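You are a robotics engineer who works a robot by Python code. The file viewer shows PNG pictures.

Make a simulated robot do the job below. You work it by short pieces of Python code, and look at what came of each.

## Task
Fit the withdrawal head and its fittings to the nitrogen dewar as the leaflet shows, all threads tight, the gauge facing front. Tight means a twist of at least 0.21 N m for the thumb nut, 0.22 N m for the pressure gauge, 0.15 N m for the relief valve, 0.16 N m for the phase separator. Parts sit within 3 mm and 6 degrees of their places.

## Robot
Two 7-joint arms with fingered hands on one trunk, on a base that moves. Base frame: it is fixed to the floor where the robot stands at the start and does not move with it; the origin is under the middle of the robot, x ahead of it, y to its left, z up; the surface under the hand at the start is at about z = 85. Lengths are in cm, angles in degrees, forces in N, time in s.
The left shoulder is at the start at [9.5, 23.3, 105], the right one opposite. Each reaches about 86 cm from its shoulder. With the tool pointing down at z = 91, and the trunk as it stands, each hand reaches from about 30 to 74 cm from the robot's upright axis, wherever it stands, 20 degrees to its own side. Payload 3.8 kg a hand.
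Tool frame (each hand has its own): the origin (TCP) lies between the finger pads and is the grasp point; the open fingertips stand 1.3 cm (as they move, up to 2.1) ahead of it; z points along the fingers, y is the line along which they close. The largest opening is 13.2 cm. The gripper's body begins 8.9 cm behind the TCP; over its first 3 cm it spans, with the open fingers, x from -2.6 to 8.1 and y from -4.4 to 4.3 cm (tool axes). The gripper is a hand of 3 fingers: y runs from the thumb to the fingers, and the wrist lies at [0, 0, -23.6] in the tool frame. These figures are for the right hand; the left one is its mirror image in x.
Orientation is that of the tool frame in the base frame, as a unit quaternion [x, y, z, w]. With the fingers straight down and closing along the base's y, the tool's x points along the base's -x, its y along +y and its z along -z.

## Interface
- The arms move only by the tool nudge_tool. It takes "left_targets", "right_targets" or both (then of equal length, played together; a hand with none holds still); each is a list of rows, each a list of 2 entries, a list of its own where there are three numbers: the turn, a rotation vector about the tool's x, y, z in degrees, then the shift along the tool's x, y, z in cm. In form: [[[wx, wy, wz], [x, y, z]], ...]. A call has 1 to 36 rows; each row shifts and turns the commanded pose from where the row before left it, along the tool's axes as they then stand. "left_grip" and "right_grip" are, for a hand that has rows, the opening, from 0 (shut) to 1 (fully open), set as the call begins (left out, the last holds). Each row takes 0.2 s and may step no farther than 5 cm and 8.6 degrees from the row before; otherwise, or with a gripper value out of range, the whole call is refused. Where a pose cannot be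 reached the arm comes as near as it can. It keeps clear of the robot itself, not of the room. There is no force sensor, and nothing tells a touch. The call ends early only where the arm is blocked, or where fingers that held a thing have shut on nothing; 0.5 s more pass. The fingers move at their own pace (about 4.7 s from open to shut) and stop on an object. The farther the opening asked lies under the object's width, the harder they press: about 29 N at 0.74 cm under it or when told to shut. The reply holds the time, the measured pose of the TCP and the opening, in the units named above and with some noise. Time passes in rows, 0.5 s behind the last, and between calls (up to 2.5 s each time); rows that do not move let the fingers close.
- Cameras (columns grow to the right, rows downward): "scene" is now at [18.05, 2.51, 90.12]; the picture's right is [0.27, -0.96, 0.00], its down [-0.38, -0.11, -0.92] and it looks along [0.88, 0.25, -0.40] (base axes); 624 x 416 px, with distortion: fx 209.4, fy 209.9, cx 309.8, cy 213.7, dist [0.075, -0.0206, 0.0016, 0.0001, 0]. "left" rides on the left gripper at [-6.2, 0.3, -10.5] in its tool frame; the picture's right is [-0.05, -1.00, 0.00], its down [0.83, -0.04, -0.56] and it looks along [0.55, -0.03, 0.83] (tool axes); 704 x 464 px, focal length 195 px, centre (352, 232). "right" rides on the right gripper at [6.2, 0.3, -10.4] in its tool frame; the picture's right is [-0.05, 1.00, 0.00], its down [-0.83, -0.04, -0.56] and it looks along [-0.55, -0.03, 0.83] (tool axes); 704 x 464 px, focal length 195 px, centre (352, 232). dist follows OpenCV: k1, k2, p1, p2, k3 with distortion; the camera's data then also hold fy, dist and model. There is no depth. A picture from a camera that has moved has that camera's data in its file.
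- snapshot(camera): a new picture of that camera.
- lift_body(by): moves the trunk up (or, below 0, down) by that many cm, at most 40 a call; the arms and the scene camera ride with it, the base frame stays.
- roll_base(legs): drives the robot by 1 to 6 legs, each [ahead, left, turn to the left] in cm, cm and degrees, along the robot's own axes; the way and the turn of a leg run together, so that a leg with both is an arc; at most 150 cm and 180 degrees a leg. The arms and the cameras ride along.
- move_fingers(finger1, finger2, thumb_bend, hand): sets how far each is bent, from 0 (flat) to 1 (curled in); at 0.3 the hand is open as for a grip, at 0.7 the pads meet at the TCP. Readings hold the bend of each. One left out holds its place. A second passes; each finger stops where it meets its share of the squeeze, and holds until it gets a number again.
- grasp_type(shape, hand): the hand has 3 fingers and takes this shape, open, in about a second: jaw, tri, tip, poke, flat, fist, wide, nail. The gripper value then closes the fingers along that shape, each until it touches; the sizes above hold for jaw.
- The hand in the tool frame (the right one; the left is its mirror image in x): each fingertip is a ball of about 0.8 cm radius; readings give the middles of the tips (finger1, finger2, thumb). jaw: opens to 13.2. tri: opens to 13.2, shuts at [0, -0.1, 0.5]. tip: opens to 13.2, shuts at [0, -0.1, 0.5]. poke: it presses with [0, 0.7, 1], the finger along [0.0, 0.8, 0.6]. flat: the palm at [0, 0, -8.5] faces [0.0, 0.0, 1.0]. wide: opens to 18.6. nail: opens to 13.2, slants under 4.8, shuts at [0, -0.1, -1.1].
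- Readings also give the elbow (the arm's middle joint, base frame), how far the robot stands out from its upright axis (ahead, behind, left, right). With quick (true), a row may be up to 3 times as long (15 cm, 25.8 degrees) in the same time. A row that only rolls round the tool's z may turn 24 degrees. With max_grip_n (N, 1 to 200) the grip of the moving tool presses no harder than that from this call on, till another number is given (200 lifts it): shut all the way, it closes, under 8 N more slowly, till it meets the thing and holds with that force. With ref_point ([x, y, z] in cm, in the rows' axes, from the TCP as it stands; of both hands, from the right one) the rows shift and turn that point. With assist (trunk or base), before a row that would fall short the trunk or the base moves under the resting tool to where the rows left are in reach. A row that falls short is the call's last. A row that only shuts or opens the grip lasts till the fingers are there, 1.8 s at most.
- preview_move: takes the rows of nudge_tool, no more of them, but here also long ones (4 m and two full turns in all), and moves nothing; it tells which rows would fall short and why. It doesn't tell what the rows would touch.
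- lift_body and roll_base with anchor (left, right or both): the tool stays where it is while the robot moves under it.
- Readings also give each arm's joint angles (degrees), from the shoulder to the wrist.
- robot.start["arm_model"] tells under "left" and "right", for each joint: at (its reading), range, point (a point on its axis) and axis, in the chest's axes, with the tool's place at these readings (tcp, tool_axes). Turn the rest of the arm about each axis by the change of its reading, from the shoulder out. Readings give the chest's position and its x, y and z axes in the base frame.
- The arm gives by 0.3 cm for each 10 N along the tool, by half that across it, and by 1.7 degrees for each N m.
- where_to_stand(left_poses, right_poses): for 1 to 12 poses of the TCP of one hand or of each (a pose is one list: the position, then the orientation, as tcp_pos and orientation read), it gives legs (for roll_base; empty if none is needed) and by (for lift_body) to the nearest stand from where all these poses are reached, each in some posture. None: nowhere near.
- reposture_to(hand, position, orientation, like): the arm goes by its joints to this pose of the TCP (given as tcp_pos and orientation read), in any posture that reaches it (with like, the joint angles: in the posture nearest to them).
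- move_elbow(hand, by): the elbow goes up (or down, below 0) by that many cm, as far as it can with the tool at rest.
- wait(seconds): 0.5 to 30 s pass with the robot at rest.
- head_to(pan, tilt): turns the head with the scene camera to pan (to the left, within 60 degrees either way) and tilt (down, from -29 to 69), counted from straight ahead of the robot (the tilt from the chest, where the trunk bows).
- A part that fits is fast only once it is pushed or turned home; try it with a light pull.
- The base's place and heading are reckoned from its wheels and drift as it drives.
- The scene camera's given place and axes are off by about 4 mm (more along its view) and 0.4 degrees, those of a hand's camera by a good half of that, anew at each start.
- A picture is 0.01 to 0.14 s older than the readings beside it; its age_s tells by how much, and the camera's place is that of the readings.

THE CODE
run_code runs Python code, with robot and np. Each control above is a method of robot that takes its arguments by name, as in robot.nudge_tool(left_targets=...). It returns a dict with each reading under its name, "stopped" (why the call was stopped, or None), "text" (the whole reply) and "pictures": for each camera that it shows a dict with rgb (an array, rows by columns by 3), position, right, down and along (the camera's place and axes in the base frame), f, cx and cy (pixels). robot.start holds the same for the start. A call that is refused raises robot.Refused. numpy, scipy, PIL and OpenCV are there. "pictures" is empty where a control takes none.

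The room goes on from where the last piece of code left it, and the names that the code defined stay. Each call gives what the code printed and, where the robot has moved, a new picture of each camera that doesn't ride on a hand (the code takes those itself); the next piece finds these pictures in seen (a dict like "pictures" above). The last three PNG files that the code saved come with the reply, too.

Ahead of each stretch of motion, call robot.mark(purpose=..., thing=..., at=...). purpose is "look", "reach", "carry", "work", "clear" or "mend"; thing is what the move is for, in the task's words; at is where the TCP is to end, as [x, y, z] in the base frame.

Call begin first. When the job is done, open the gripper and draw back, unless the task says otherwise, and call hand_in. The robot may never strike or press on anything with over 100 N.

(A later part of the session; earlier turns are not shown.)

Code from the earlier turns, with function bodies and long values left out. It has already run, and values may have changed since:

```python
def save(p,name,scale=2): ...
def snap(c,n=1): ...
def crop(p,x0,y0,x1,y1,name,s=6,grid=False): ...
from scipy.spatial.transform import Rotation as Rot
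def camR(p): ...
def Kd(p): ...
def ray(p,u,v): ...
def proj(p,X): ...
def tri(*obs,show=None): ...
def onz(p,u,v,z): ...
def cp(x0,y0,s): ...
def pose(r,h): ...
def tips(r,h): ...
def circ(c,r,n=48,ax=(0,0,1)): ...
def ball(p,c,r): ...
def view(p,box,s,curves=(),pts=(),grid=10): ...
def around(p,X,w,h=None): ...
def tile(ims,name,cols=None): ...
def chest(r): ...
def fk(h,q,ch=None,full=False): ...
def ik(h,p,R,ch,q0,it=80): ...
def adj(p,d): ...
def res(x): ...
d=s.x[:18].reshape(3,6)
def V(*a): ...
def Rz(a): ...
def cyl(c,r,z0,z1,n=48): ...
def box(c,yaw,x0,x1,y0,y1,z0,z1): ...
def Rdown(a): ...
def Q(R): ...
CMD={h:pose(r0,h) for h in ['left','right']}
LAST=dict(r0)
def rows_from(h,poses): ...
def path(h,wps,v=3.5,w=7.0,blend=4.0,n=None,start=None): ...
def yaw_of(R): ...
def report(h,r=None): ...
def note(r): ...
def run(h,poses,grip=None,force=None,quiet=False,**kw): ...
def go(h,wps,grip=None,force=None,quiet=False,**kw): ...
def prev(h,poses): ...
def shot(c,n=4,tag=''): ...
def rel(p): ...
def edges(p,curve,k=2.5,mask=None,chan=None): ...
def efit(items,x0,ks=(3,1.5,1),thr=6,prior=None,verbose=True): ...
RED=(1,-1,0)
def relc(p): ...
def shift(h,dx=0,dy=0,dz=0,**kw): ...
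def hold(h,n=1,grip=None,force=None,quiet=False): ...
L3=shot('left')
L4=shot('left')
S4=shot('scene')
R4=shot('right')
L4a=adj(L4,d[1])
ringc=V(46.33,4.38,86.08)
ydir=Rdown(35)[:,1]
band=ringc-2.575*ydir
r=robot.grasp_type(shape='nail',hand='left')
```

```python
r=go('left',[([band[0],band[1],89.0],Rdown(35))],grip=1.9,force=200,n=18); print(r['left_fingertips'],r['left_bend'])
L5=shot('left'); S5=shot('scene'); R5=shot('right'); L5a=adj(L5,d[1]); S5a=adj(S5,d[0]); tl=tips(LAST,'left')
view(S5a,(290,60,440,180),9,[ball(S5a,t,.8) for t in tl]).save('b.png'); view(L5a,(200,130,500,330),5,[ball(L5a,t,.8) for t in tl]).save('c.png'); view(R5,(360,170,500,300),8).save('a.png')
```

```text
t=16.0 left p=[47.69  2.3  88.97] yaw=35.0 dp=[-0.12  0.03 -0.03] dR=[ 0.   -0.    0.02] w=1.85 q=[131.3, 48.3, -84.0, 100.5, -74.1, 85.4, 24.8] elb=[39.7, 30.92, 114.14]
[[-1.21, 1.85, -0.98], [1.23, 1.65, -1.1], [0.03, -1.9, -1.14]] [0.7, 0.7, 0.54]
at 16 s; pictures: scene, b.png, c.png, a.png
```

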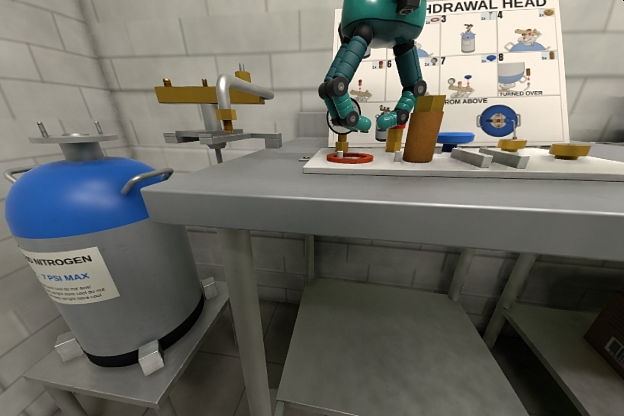

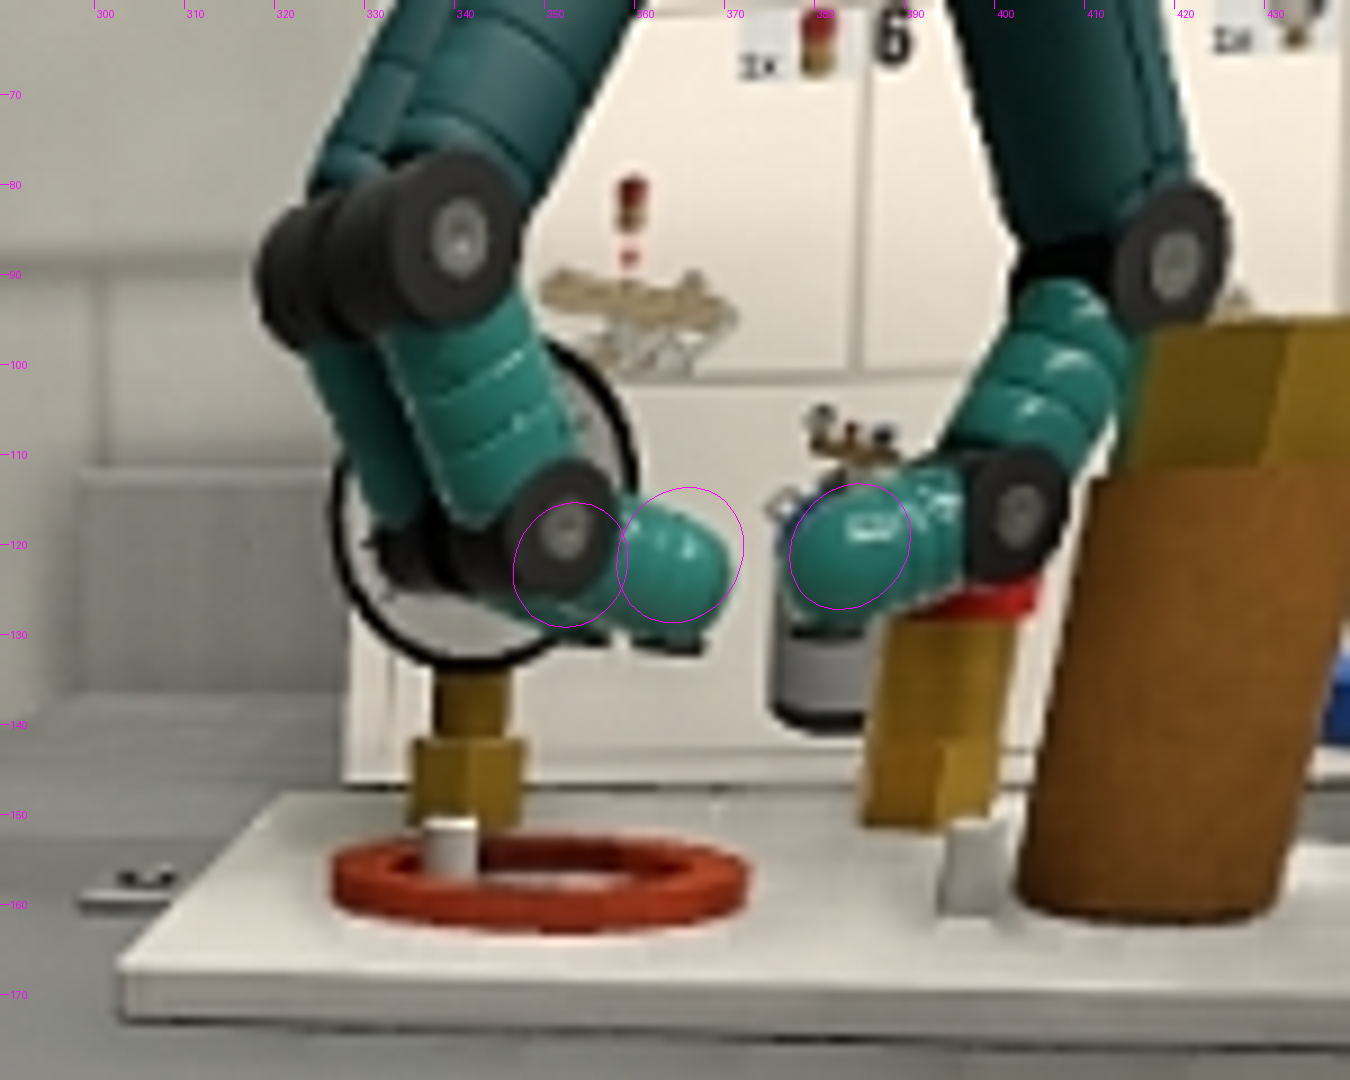

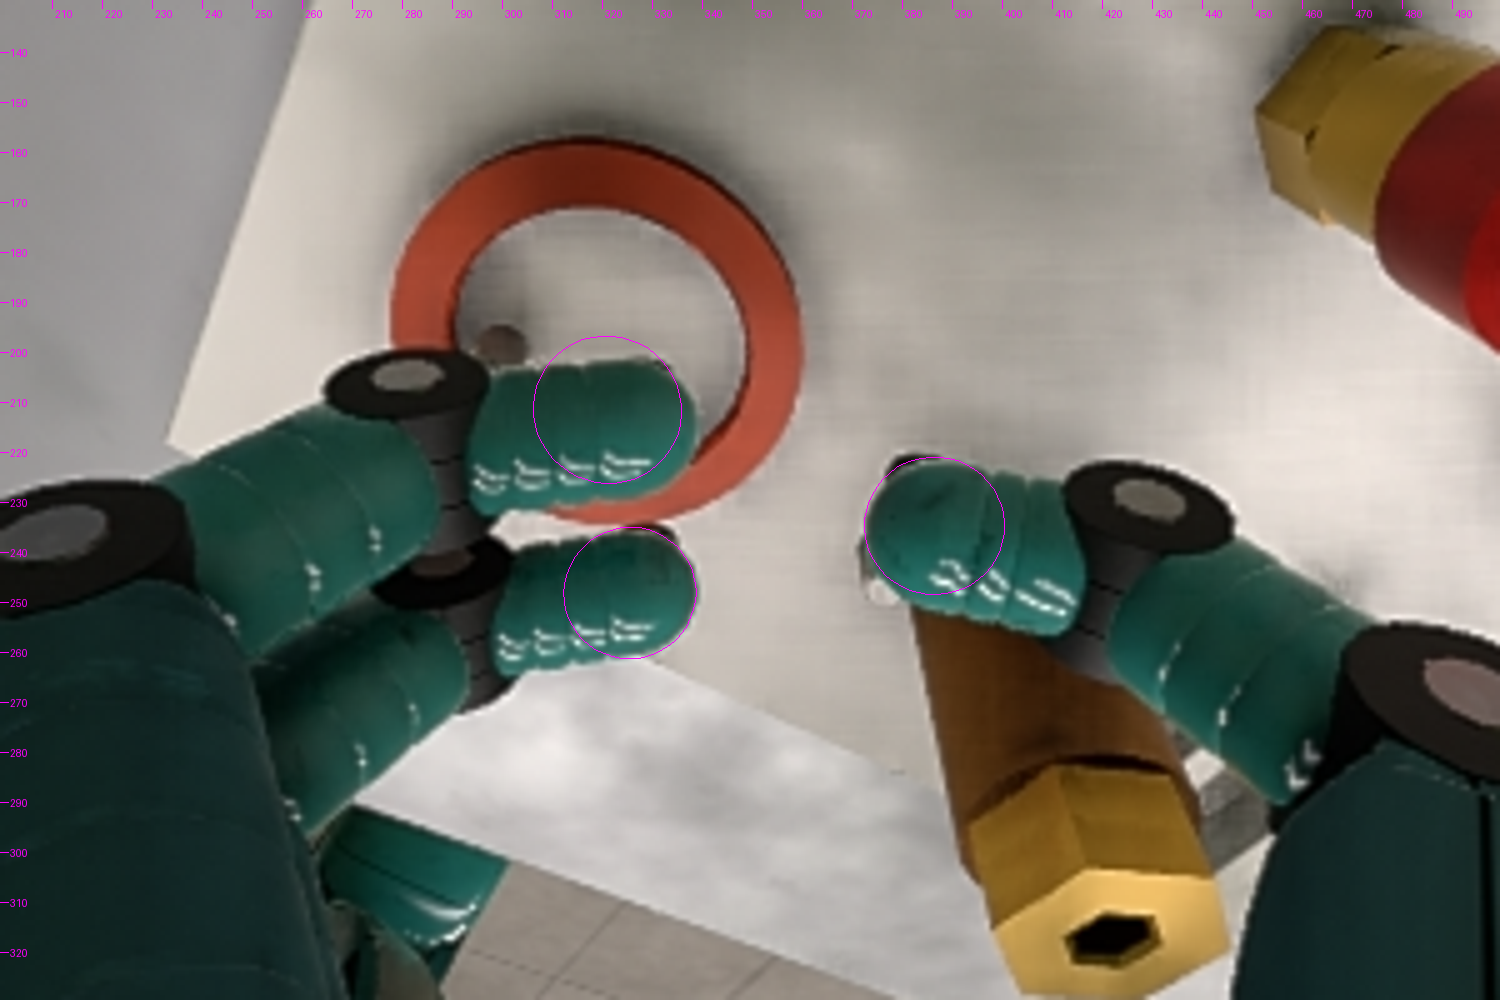

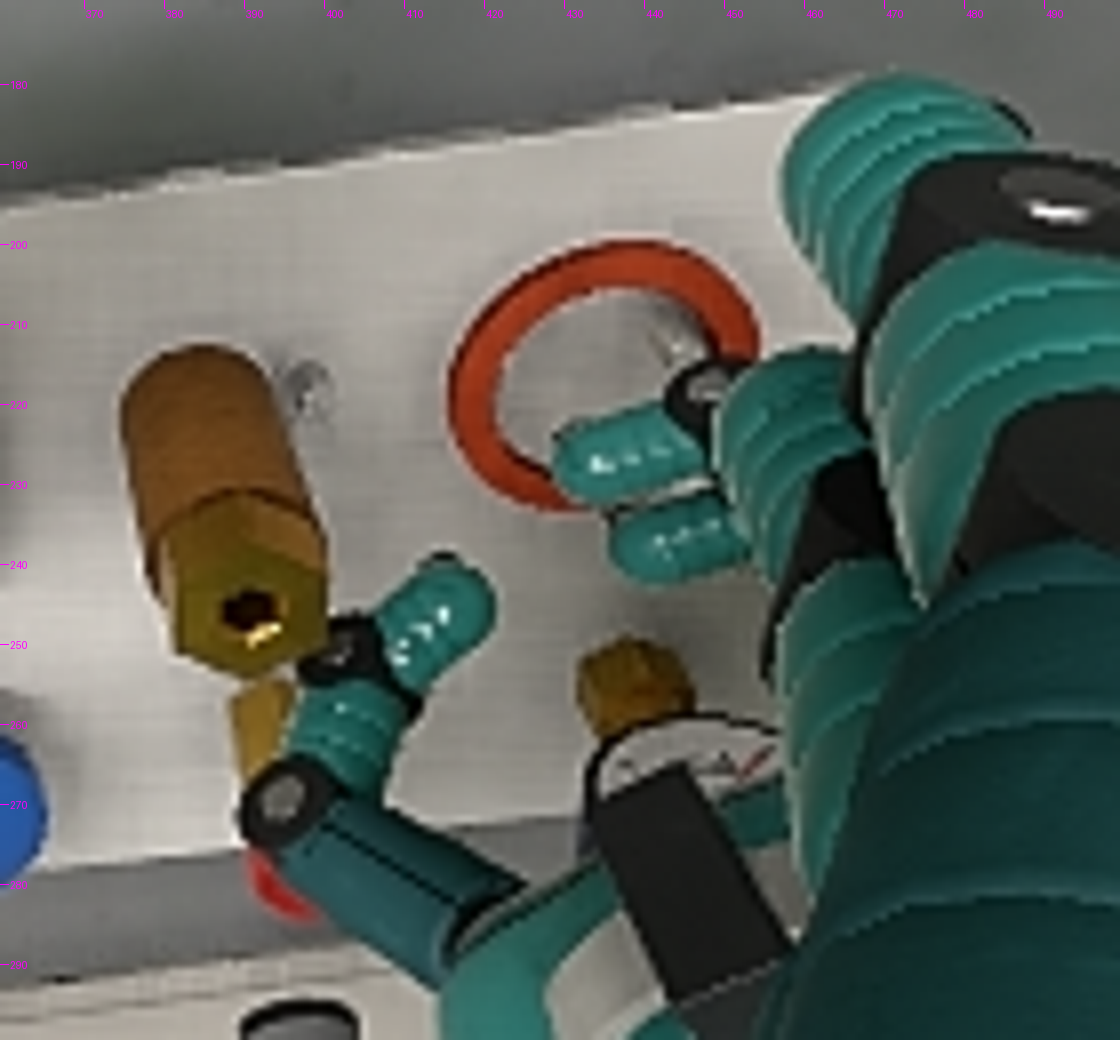

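```python
robot.mark(purpose='mend',thing='gasket',at=[46.5,4.45,86.0])
r=go('left',[([46.55,4.45,87.6],Rdown(35))],grip=6.7,n=9); print(r['left_fingertips'],r['left_bend'])
L6=shot('left'); S6=shot('scene'); L6a=adj(L6,d[1]); S6a=adj(S6,d[0]); tl=tips(LAST,'left'); print(relc(L6))
view(S6a,(290,100,420,180),11,[ball(S6a,t,.8) for t in tl],pts=[[t[0],t[1],85.55] for t in tl]).save('b.png'); view(L6a,(200,130,500,330),5,[ball(L6a,t,.8) for t in tl]).save('c.png')
```

```text
t=18.0 left p=[46.38  4.44 87.57] yaw=35.3 dp=[-0.17 -0.01 -0.03] dR=[-0.11 -0.03  0.28] w=6.69 q=[129.7, 52.4, -84.3, 106.7, -75.6, 83.9, 26.5] elb=[39.27, 33.52, 113.83]
[[-1.29, 4.18, 0.23], [1.19, 4.2, 0.23], [-0.01, -4.34, -0.01]] [0.5, 0.5, 0.45]
(array([ -6.15,   0.66, -10.36]), array([-25.91,  27.39, -90.09]))
at 18 s; pictures: scene, b.png, c.png
```

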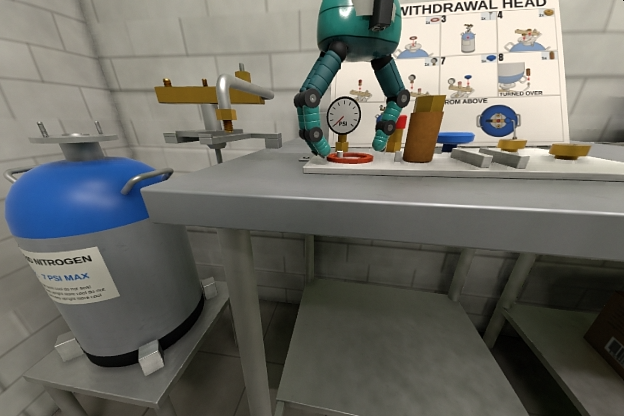

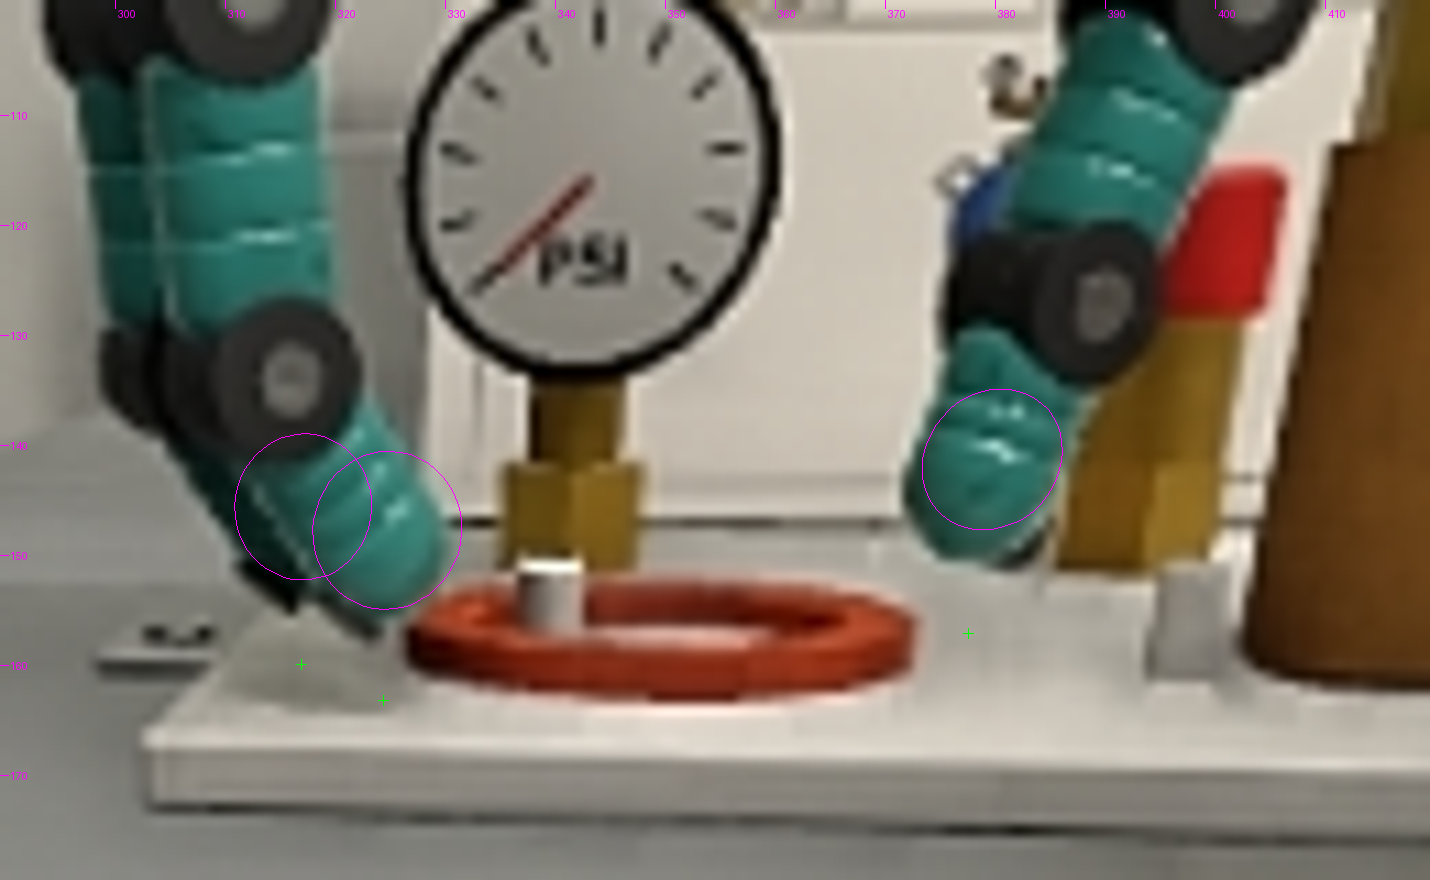

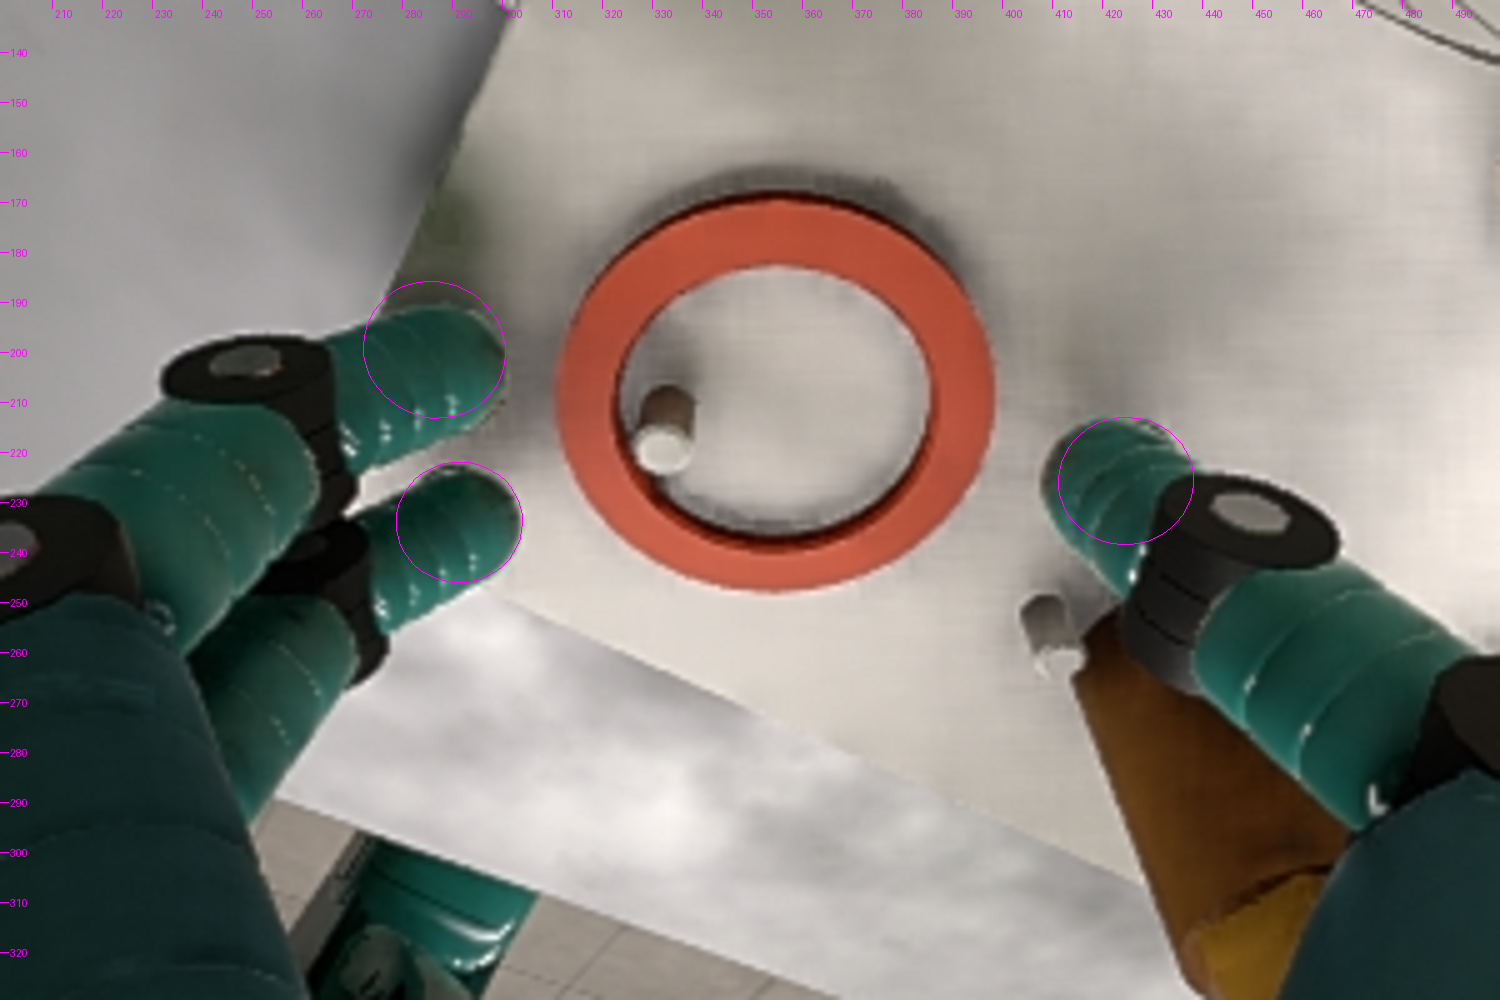

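```python
def tiltx(R,a): return R@Rot.from_euler('x',a,degrees=True).as_matrix()
def tilty(R,a): return R@Rot.from_euler('y',a,degrees=True).as_matrix()
Rg=tiltx(Rdown(35),-1.2); print(Rg@V(0,-3.5,0))
r=go('left',[([46.55,4.42,86.5],Rg)],grip=5.7,n=6); print(r['left_fingertips'],r['left_bend'])
def lookgasket():
    global L7,S7,L7a,S7a
    L7=shot('left'); S7=shot('scene'); L7a=adj(L7,d[1]); S7a=adj(S7,d[0]); tl=tips(LAST,'left'); print(relc(L7))
    view(S7a,(290,100,420,180),11,pts=[[t[0],t[1],85.55] for t in tl]).save('b.png'); view(L7a,(240,150,470,290),6).save('c.png')
lookgasket()
```

```text
[ 2.01 -2.87 -0.07]
t=19.7 left p=[46.53  4.37 86.61] yaw=35.2 dp=[-0.02 -0.05  0.11] dR=[-0.03  0.09  0.17] w=5.55 q=[128.9, 51.2, -85.0, 105.5, -75.8, 84.2, 26.2] elb=[39.31, 32.96, 112.97]
[[-1.21, 3.69, -0.46], [1.16, 3.73, -0.62], [-0.03, -3.67, -0.57]] [0.54, 0.55, 0.42]
(array([ -6.25,   0.36, -10.43]), array([-26.01,  27.47, -90.17]))
at 20 s; pictures: scene, b.png, c.png
```

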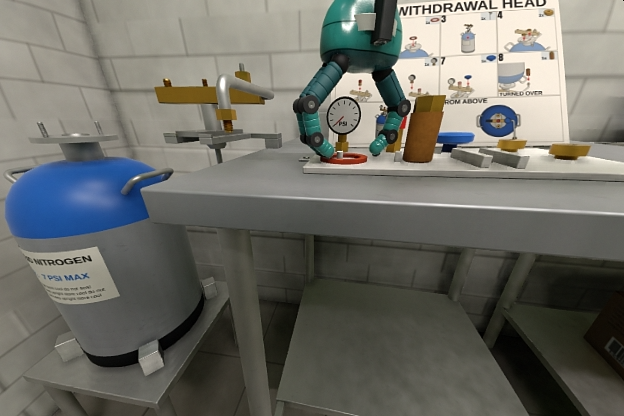

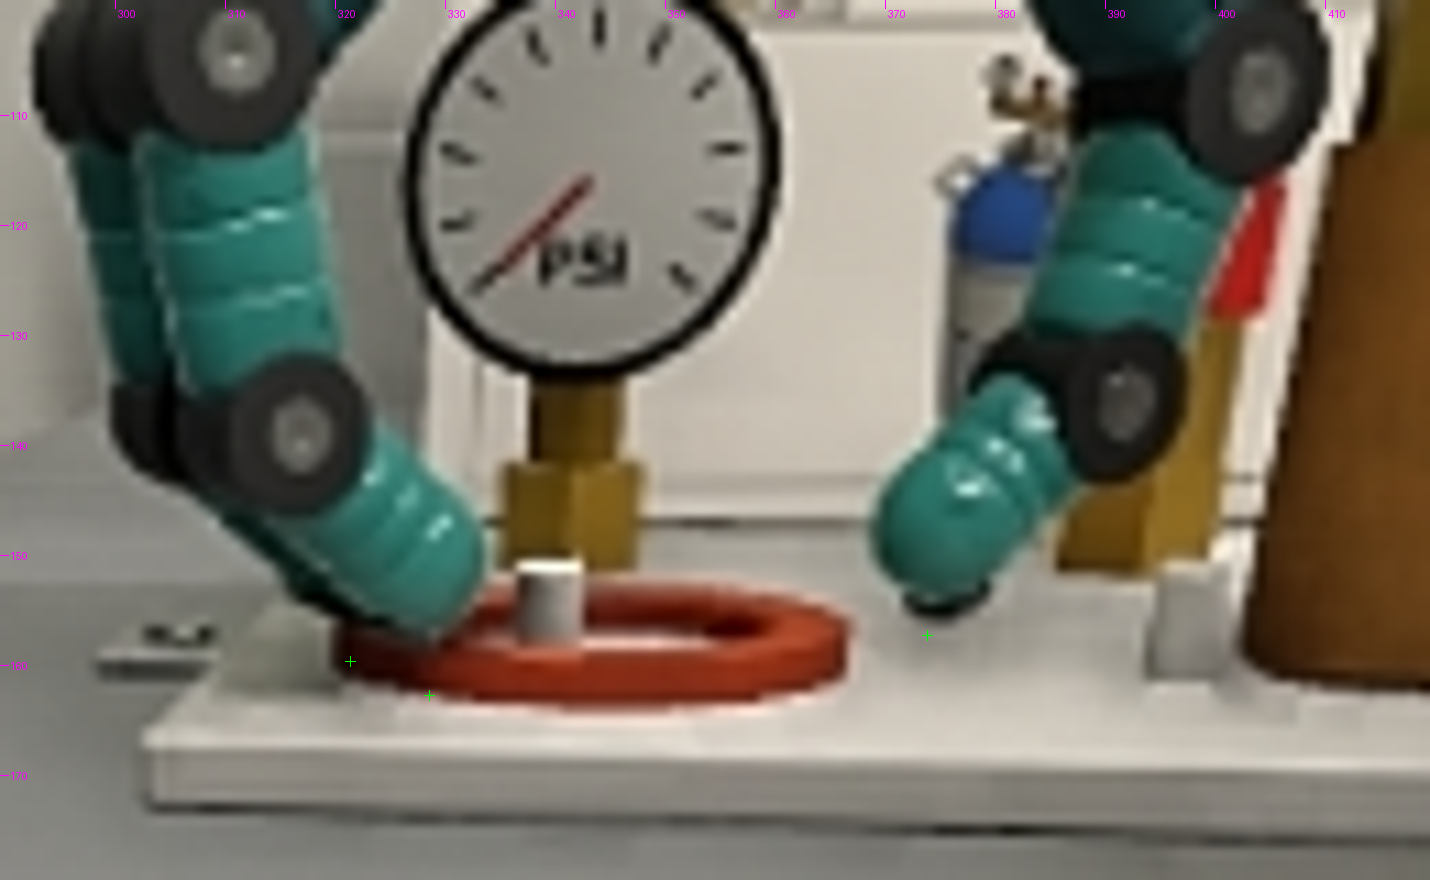

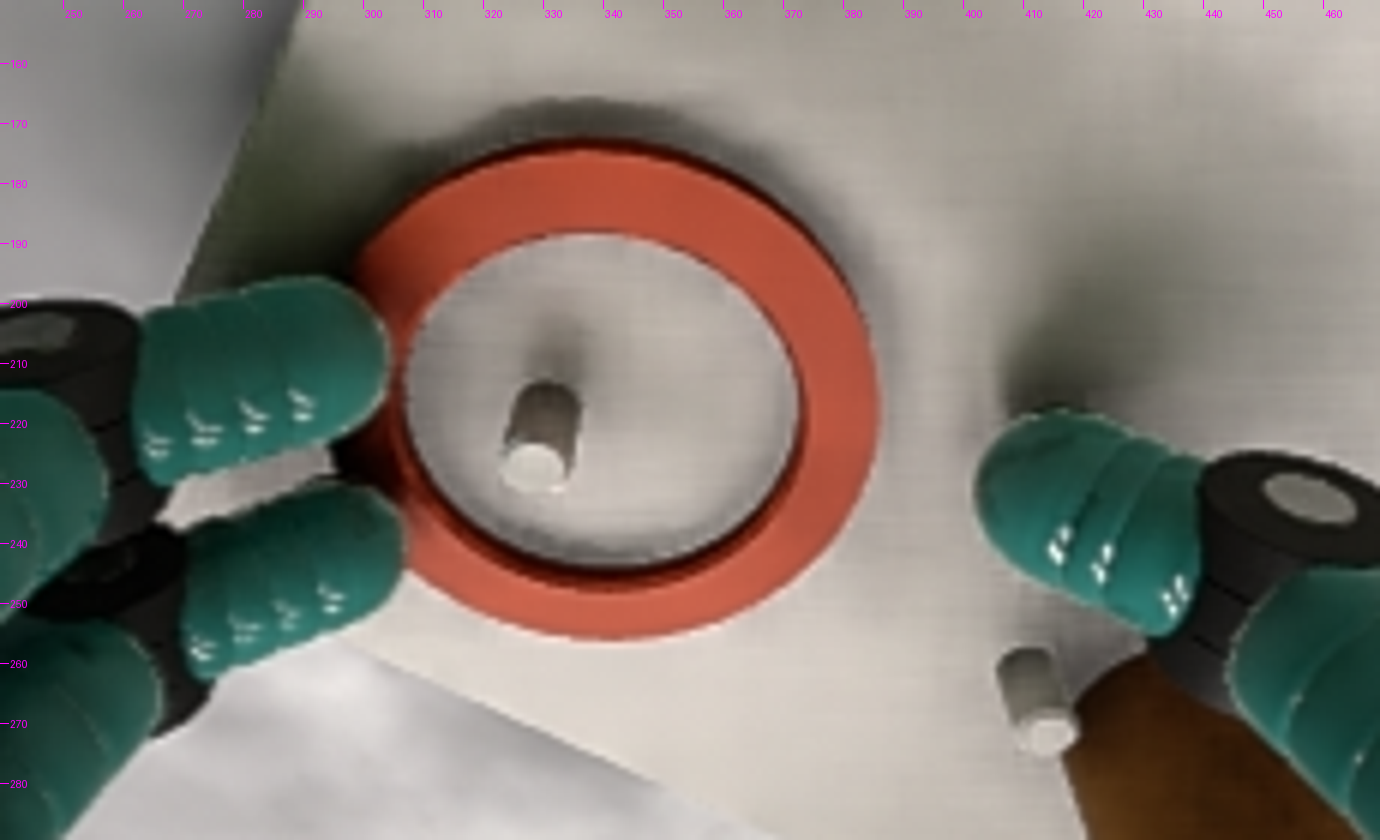

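```python
x=efit([(L7a,lambda x:circ([x[0],x[1],x[2]],3.0),RED)],[45.75,5.15,86.1],ks=(4,2,1))
c0=V(x[0],x[1],0); off=c0-V(46.335,4.351,0); print(off)
tgt=V(46.55,4.42,0)+off
r=go('left',[([46.5,4.5,86.72],Rdown(35)),([tgt[0],tgt[1],86.7],None),([tgt[0],tgt[1],86.0],None)],v=0.6,blend=0.2); print(r['left_fingertips'],r['left_bend'])
lookgasket()
```

```text
fit [45.931, 5.014, 86.205] med 0.1 [39]
[-0.4   0.66  0.  ]
t=21.4 left p=[45.95  5.04 86.13] yaw=35.0 dp=[-0.2  -0.04  0.13] dR=[0.   0.   0.02] w=5.65 q=[128.1, 53.1, -84.9, 108.2, -77.1, 82.8, 26.9] elb=[39.11, 33.99, 113.0]
[[-1.21, 3.69, -0.46], [1.16, 3.73, -0.62], [-0.09, -3.76, -0.75]] [0.54, 0.54, 0.42]
(array([ -6.14,   0.46, -10.59]), array([-25.86,  27.41, -90.03]))
at 21 s; pictures: scene, b.png, c.png
```

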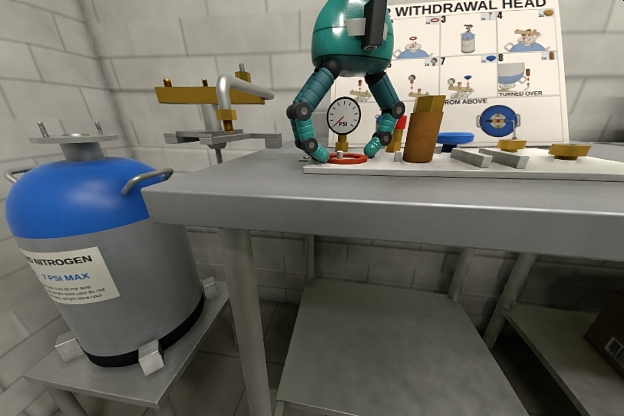

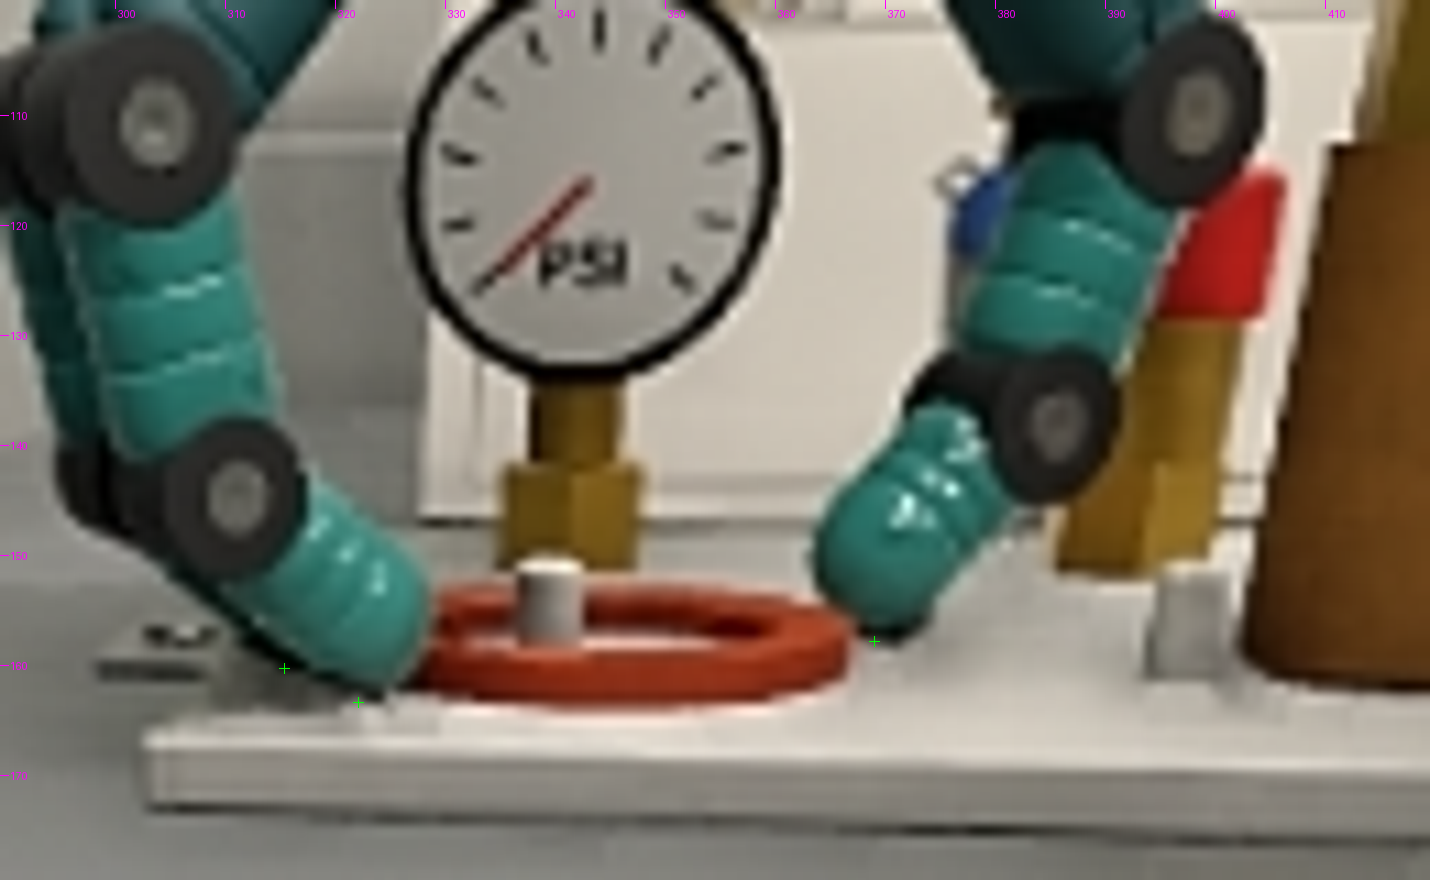

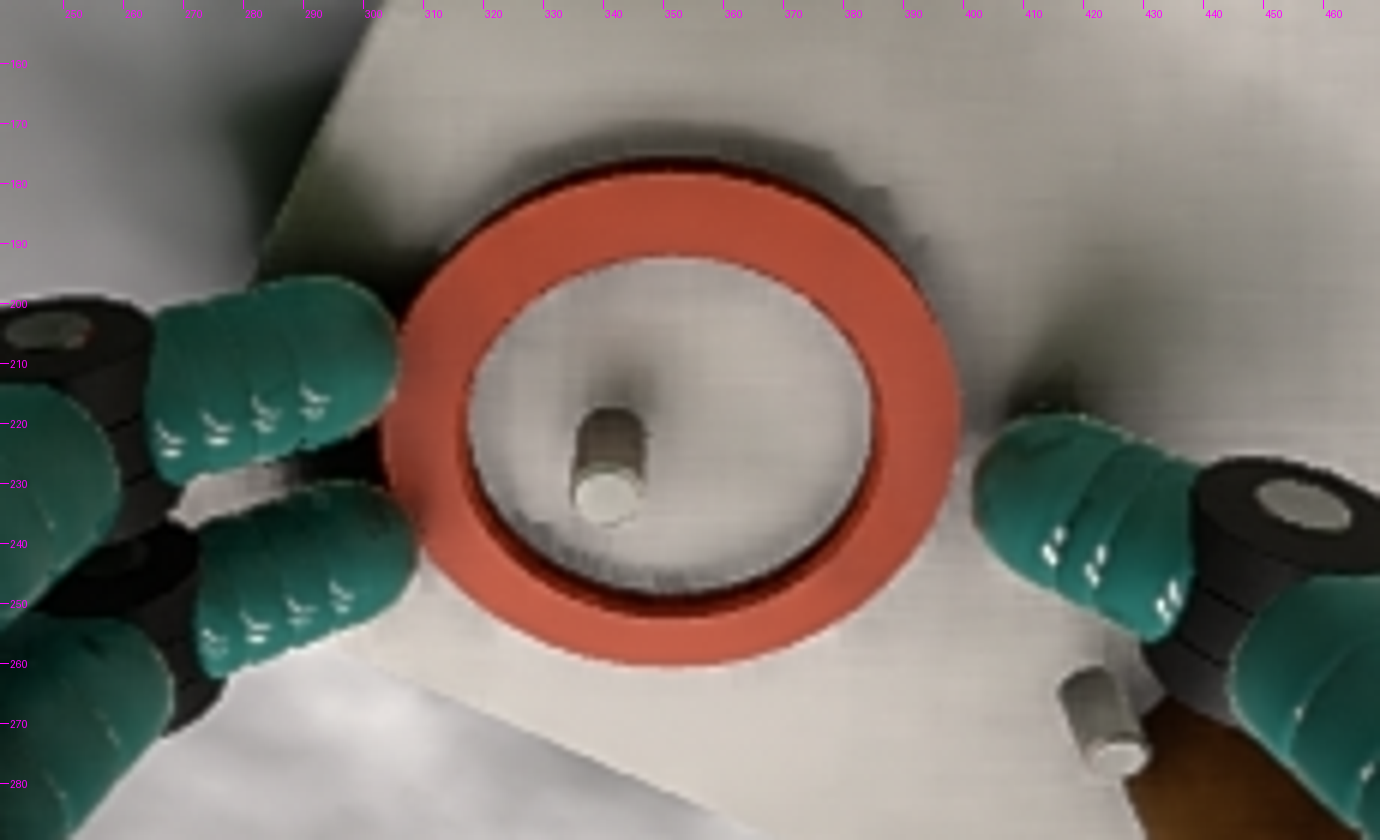

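```python
p,R=CMD['left']
r=run('left',[(p+V(0,0,-.3),R),(p+V(0,0,-.45),R)]+[(p+V(0,0,-.5),R)]*3,grip=0,force=5); print(r['left_fingertips'],r['left_bend'])
lookgasket()
```

```text
t=22.5 left p=[46.03  5.02 85.94] yaw=35.2 dp=[-0.12 -0.06  0.44] dR=[-0.33 -0.1   0.17] w=5.04 q=[127.8, 53.1, -84.9, 108.4, -77.7, 82.3, 27.1] elb=[38.97, 34.03, 112.66]
[[-1.19, 3.27, -0.88], [1.2, 3.28, -0.86], [-0.03, -3.43, -0.8]] [0.58, 0.58, 0.42]
(array([ -6.06,   0.49, -10.97]), array([-25.65,  27.55, -89.99]))
at 23 s; pictures: scene, b.png, c.png
```

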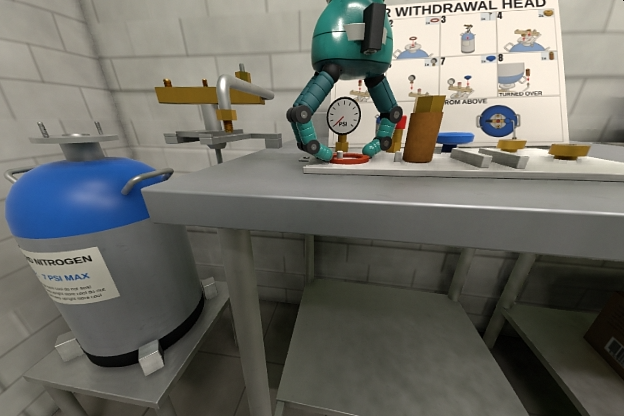

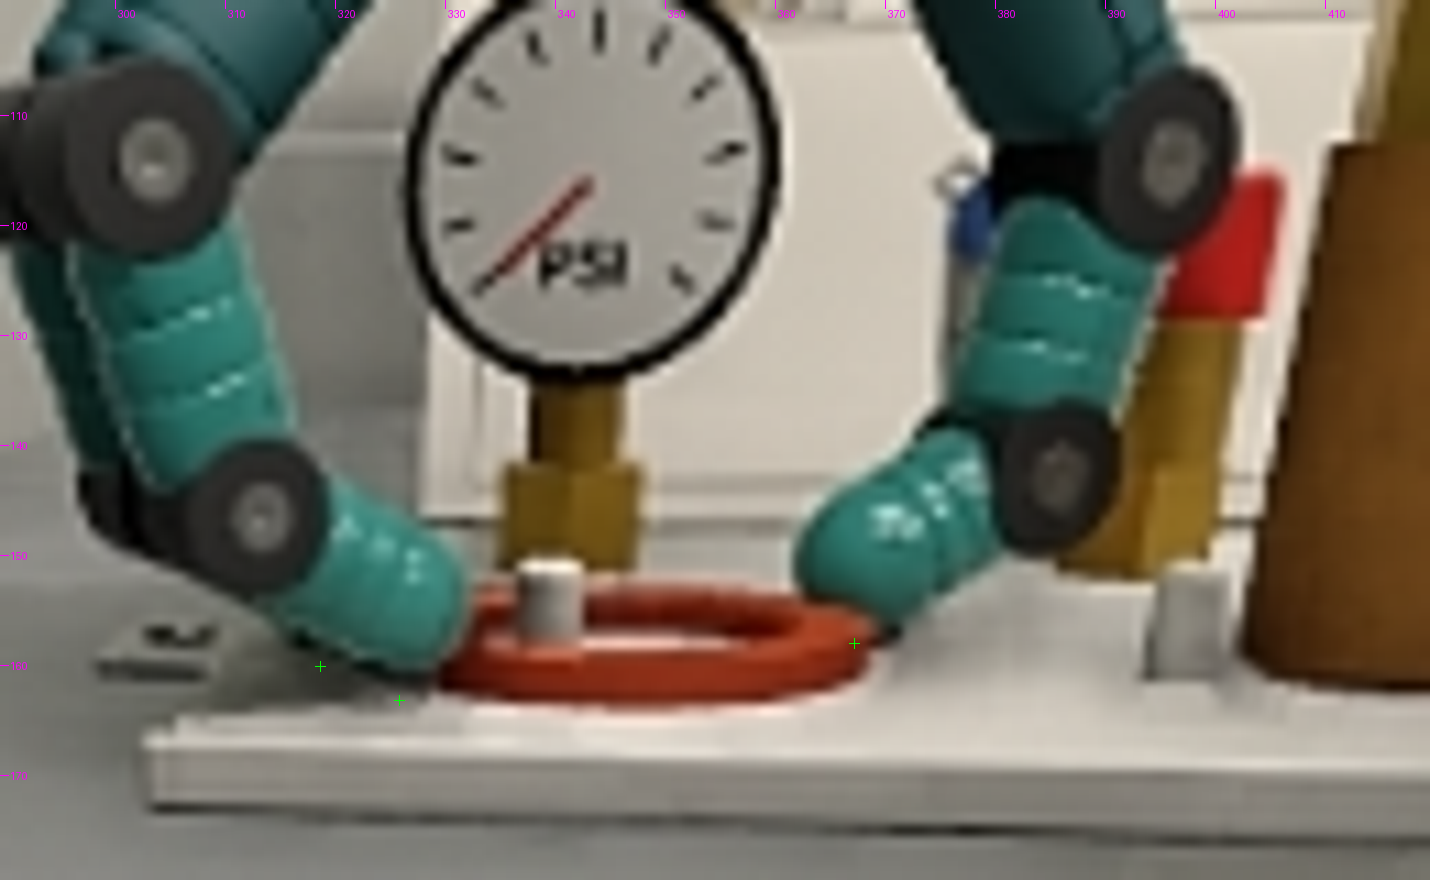

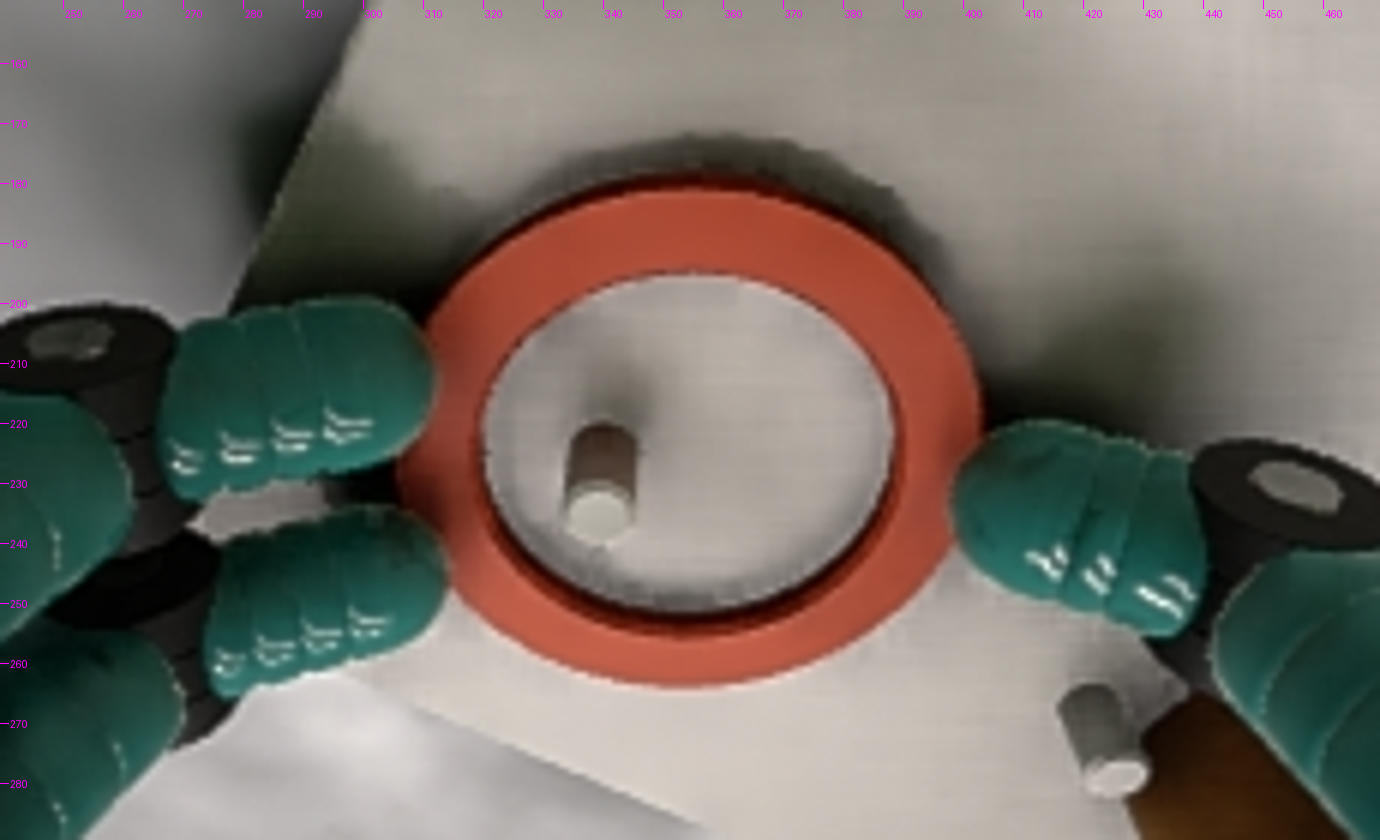

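```python
robot.mark(purpose='carry',thing='gasket',at=[52.9,63.8,87.2])
r=shift('left',dz=2.6,v=0.8); print(r['left_fingertips'])
lookgasket()
```

```text
t=23.9 left p=[46.06  5.1  88.09] yaw=35.2 dp=[-0.09  0.02 -0.01] dR=[0.11 0.03 0.17] w=4.92 q=[129.5, 53.7, -83.4, 107.8, -75.2, 84.8, 26.5] elb=[39.01, 34.09, 113.62]
[[-1.22, 3.23, -1.03], [1.2, 3.2, -1.07], [0.02, -3.45, -0.93]]
(array([ -6.16,   0.65, -10.28]), array([-25.99,  27.21, -90.12]))
at 24 s; pictures: scene, b.png, c.png
```

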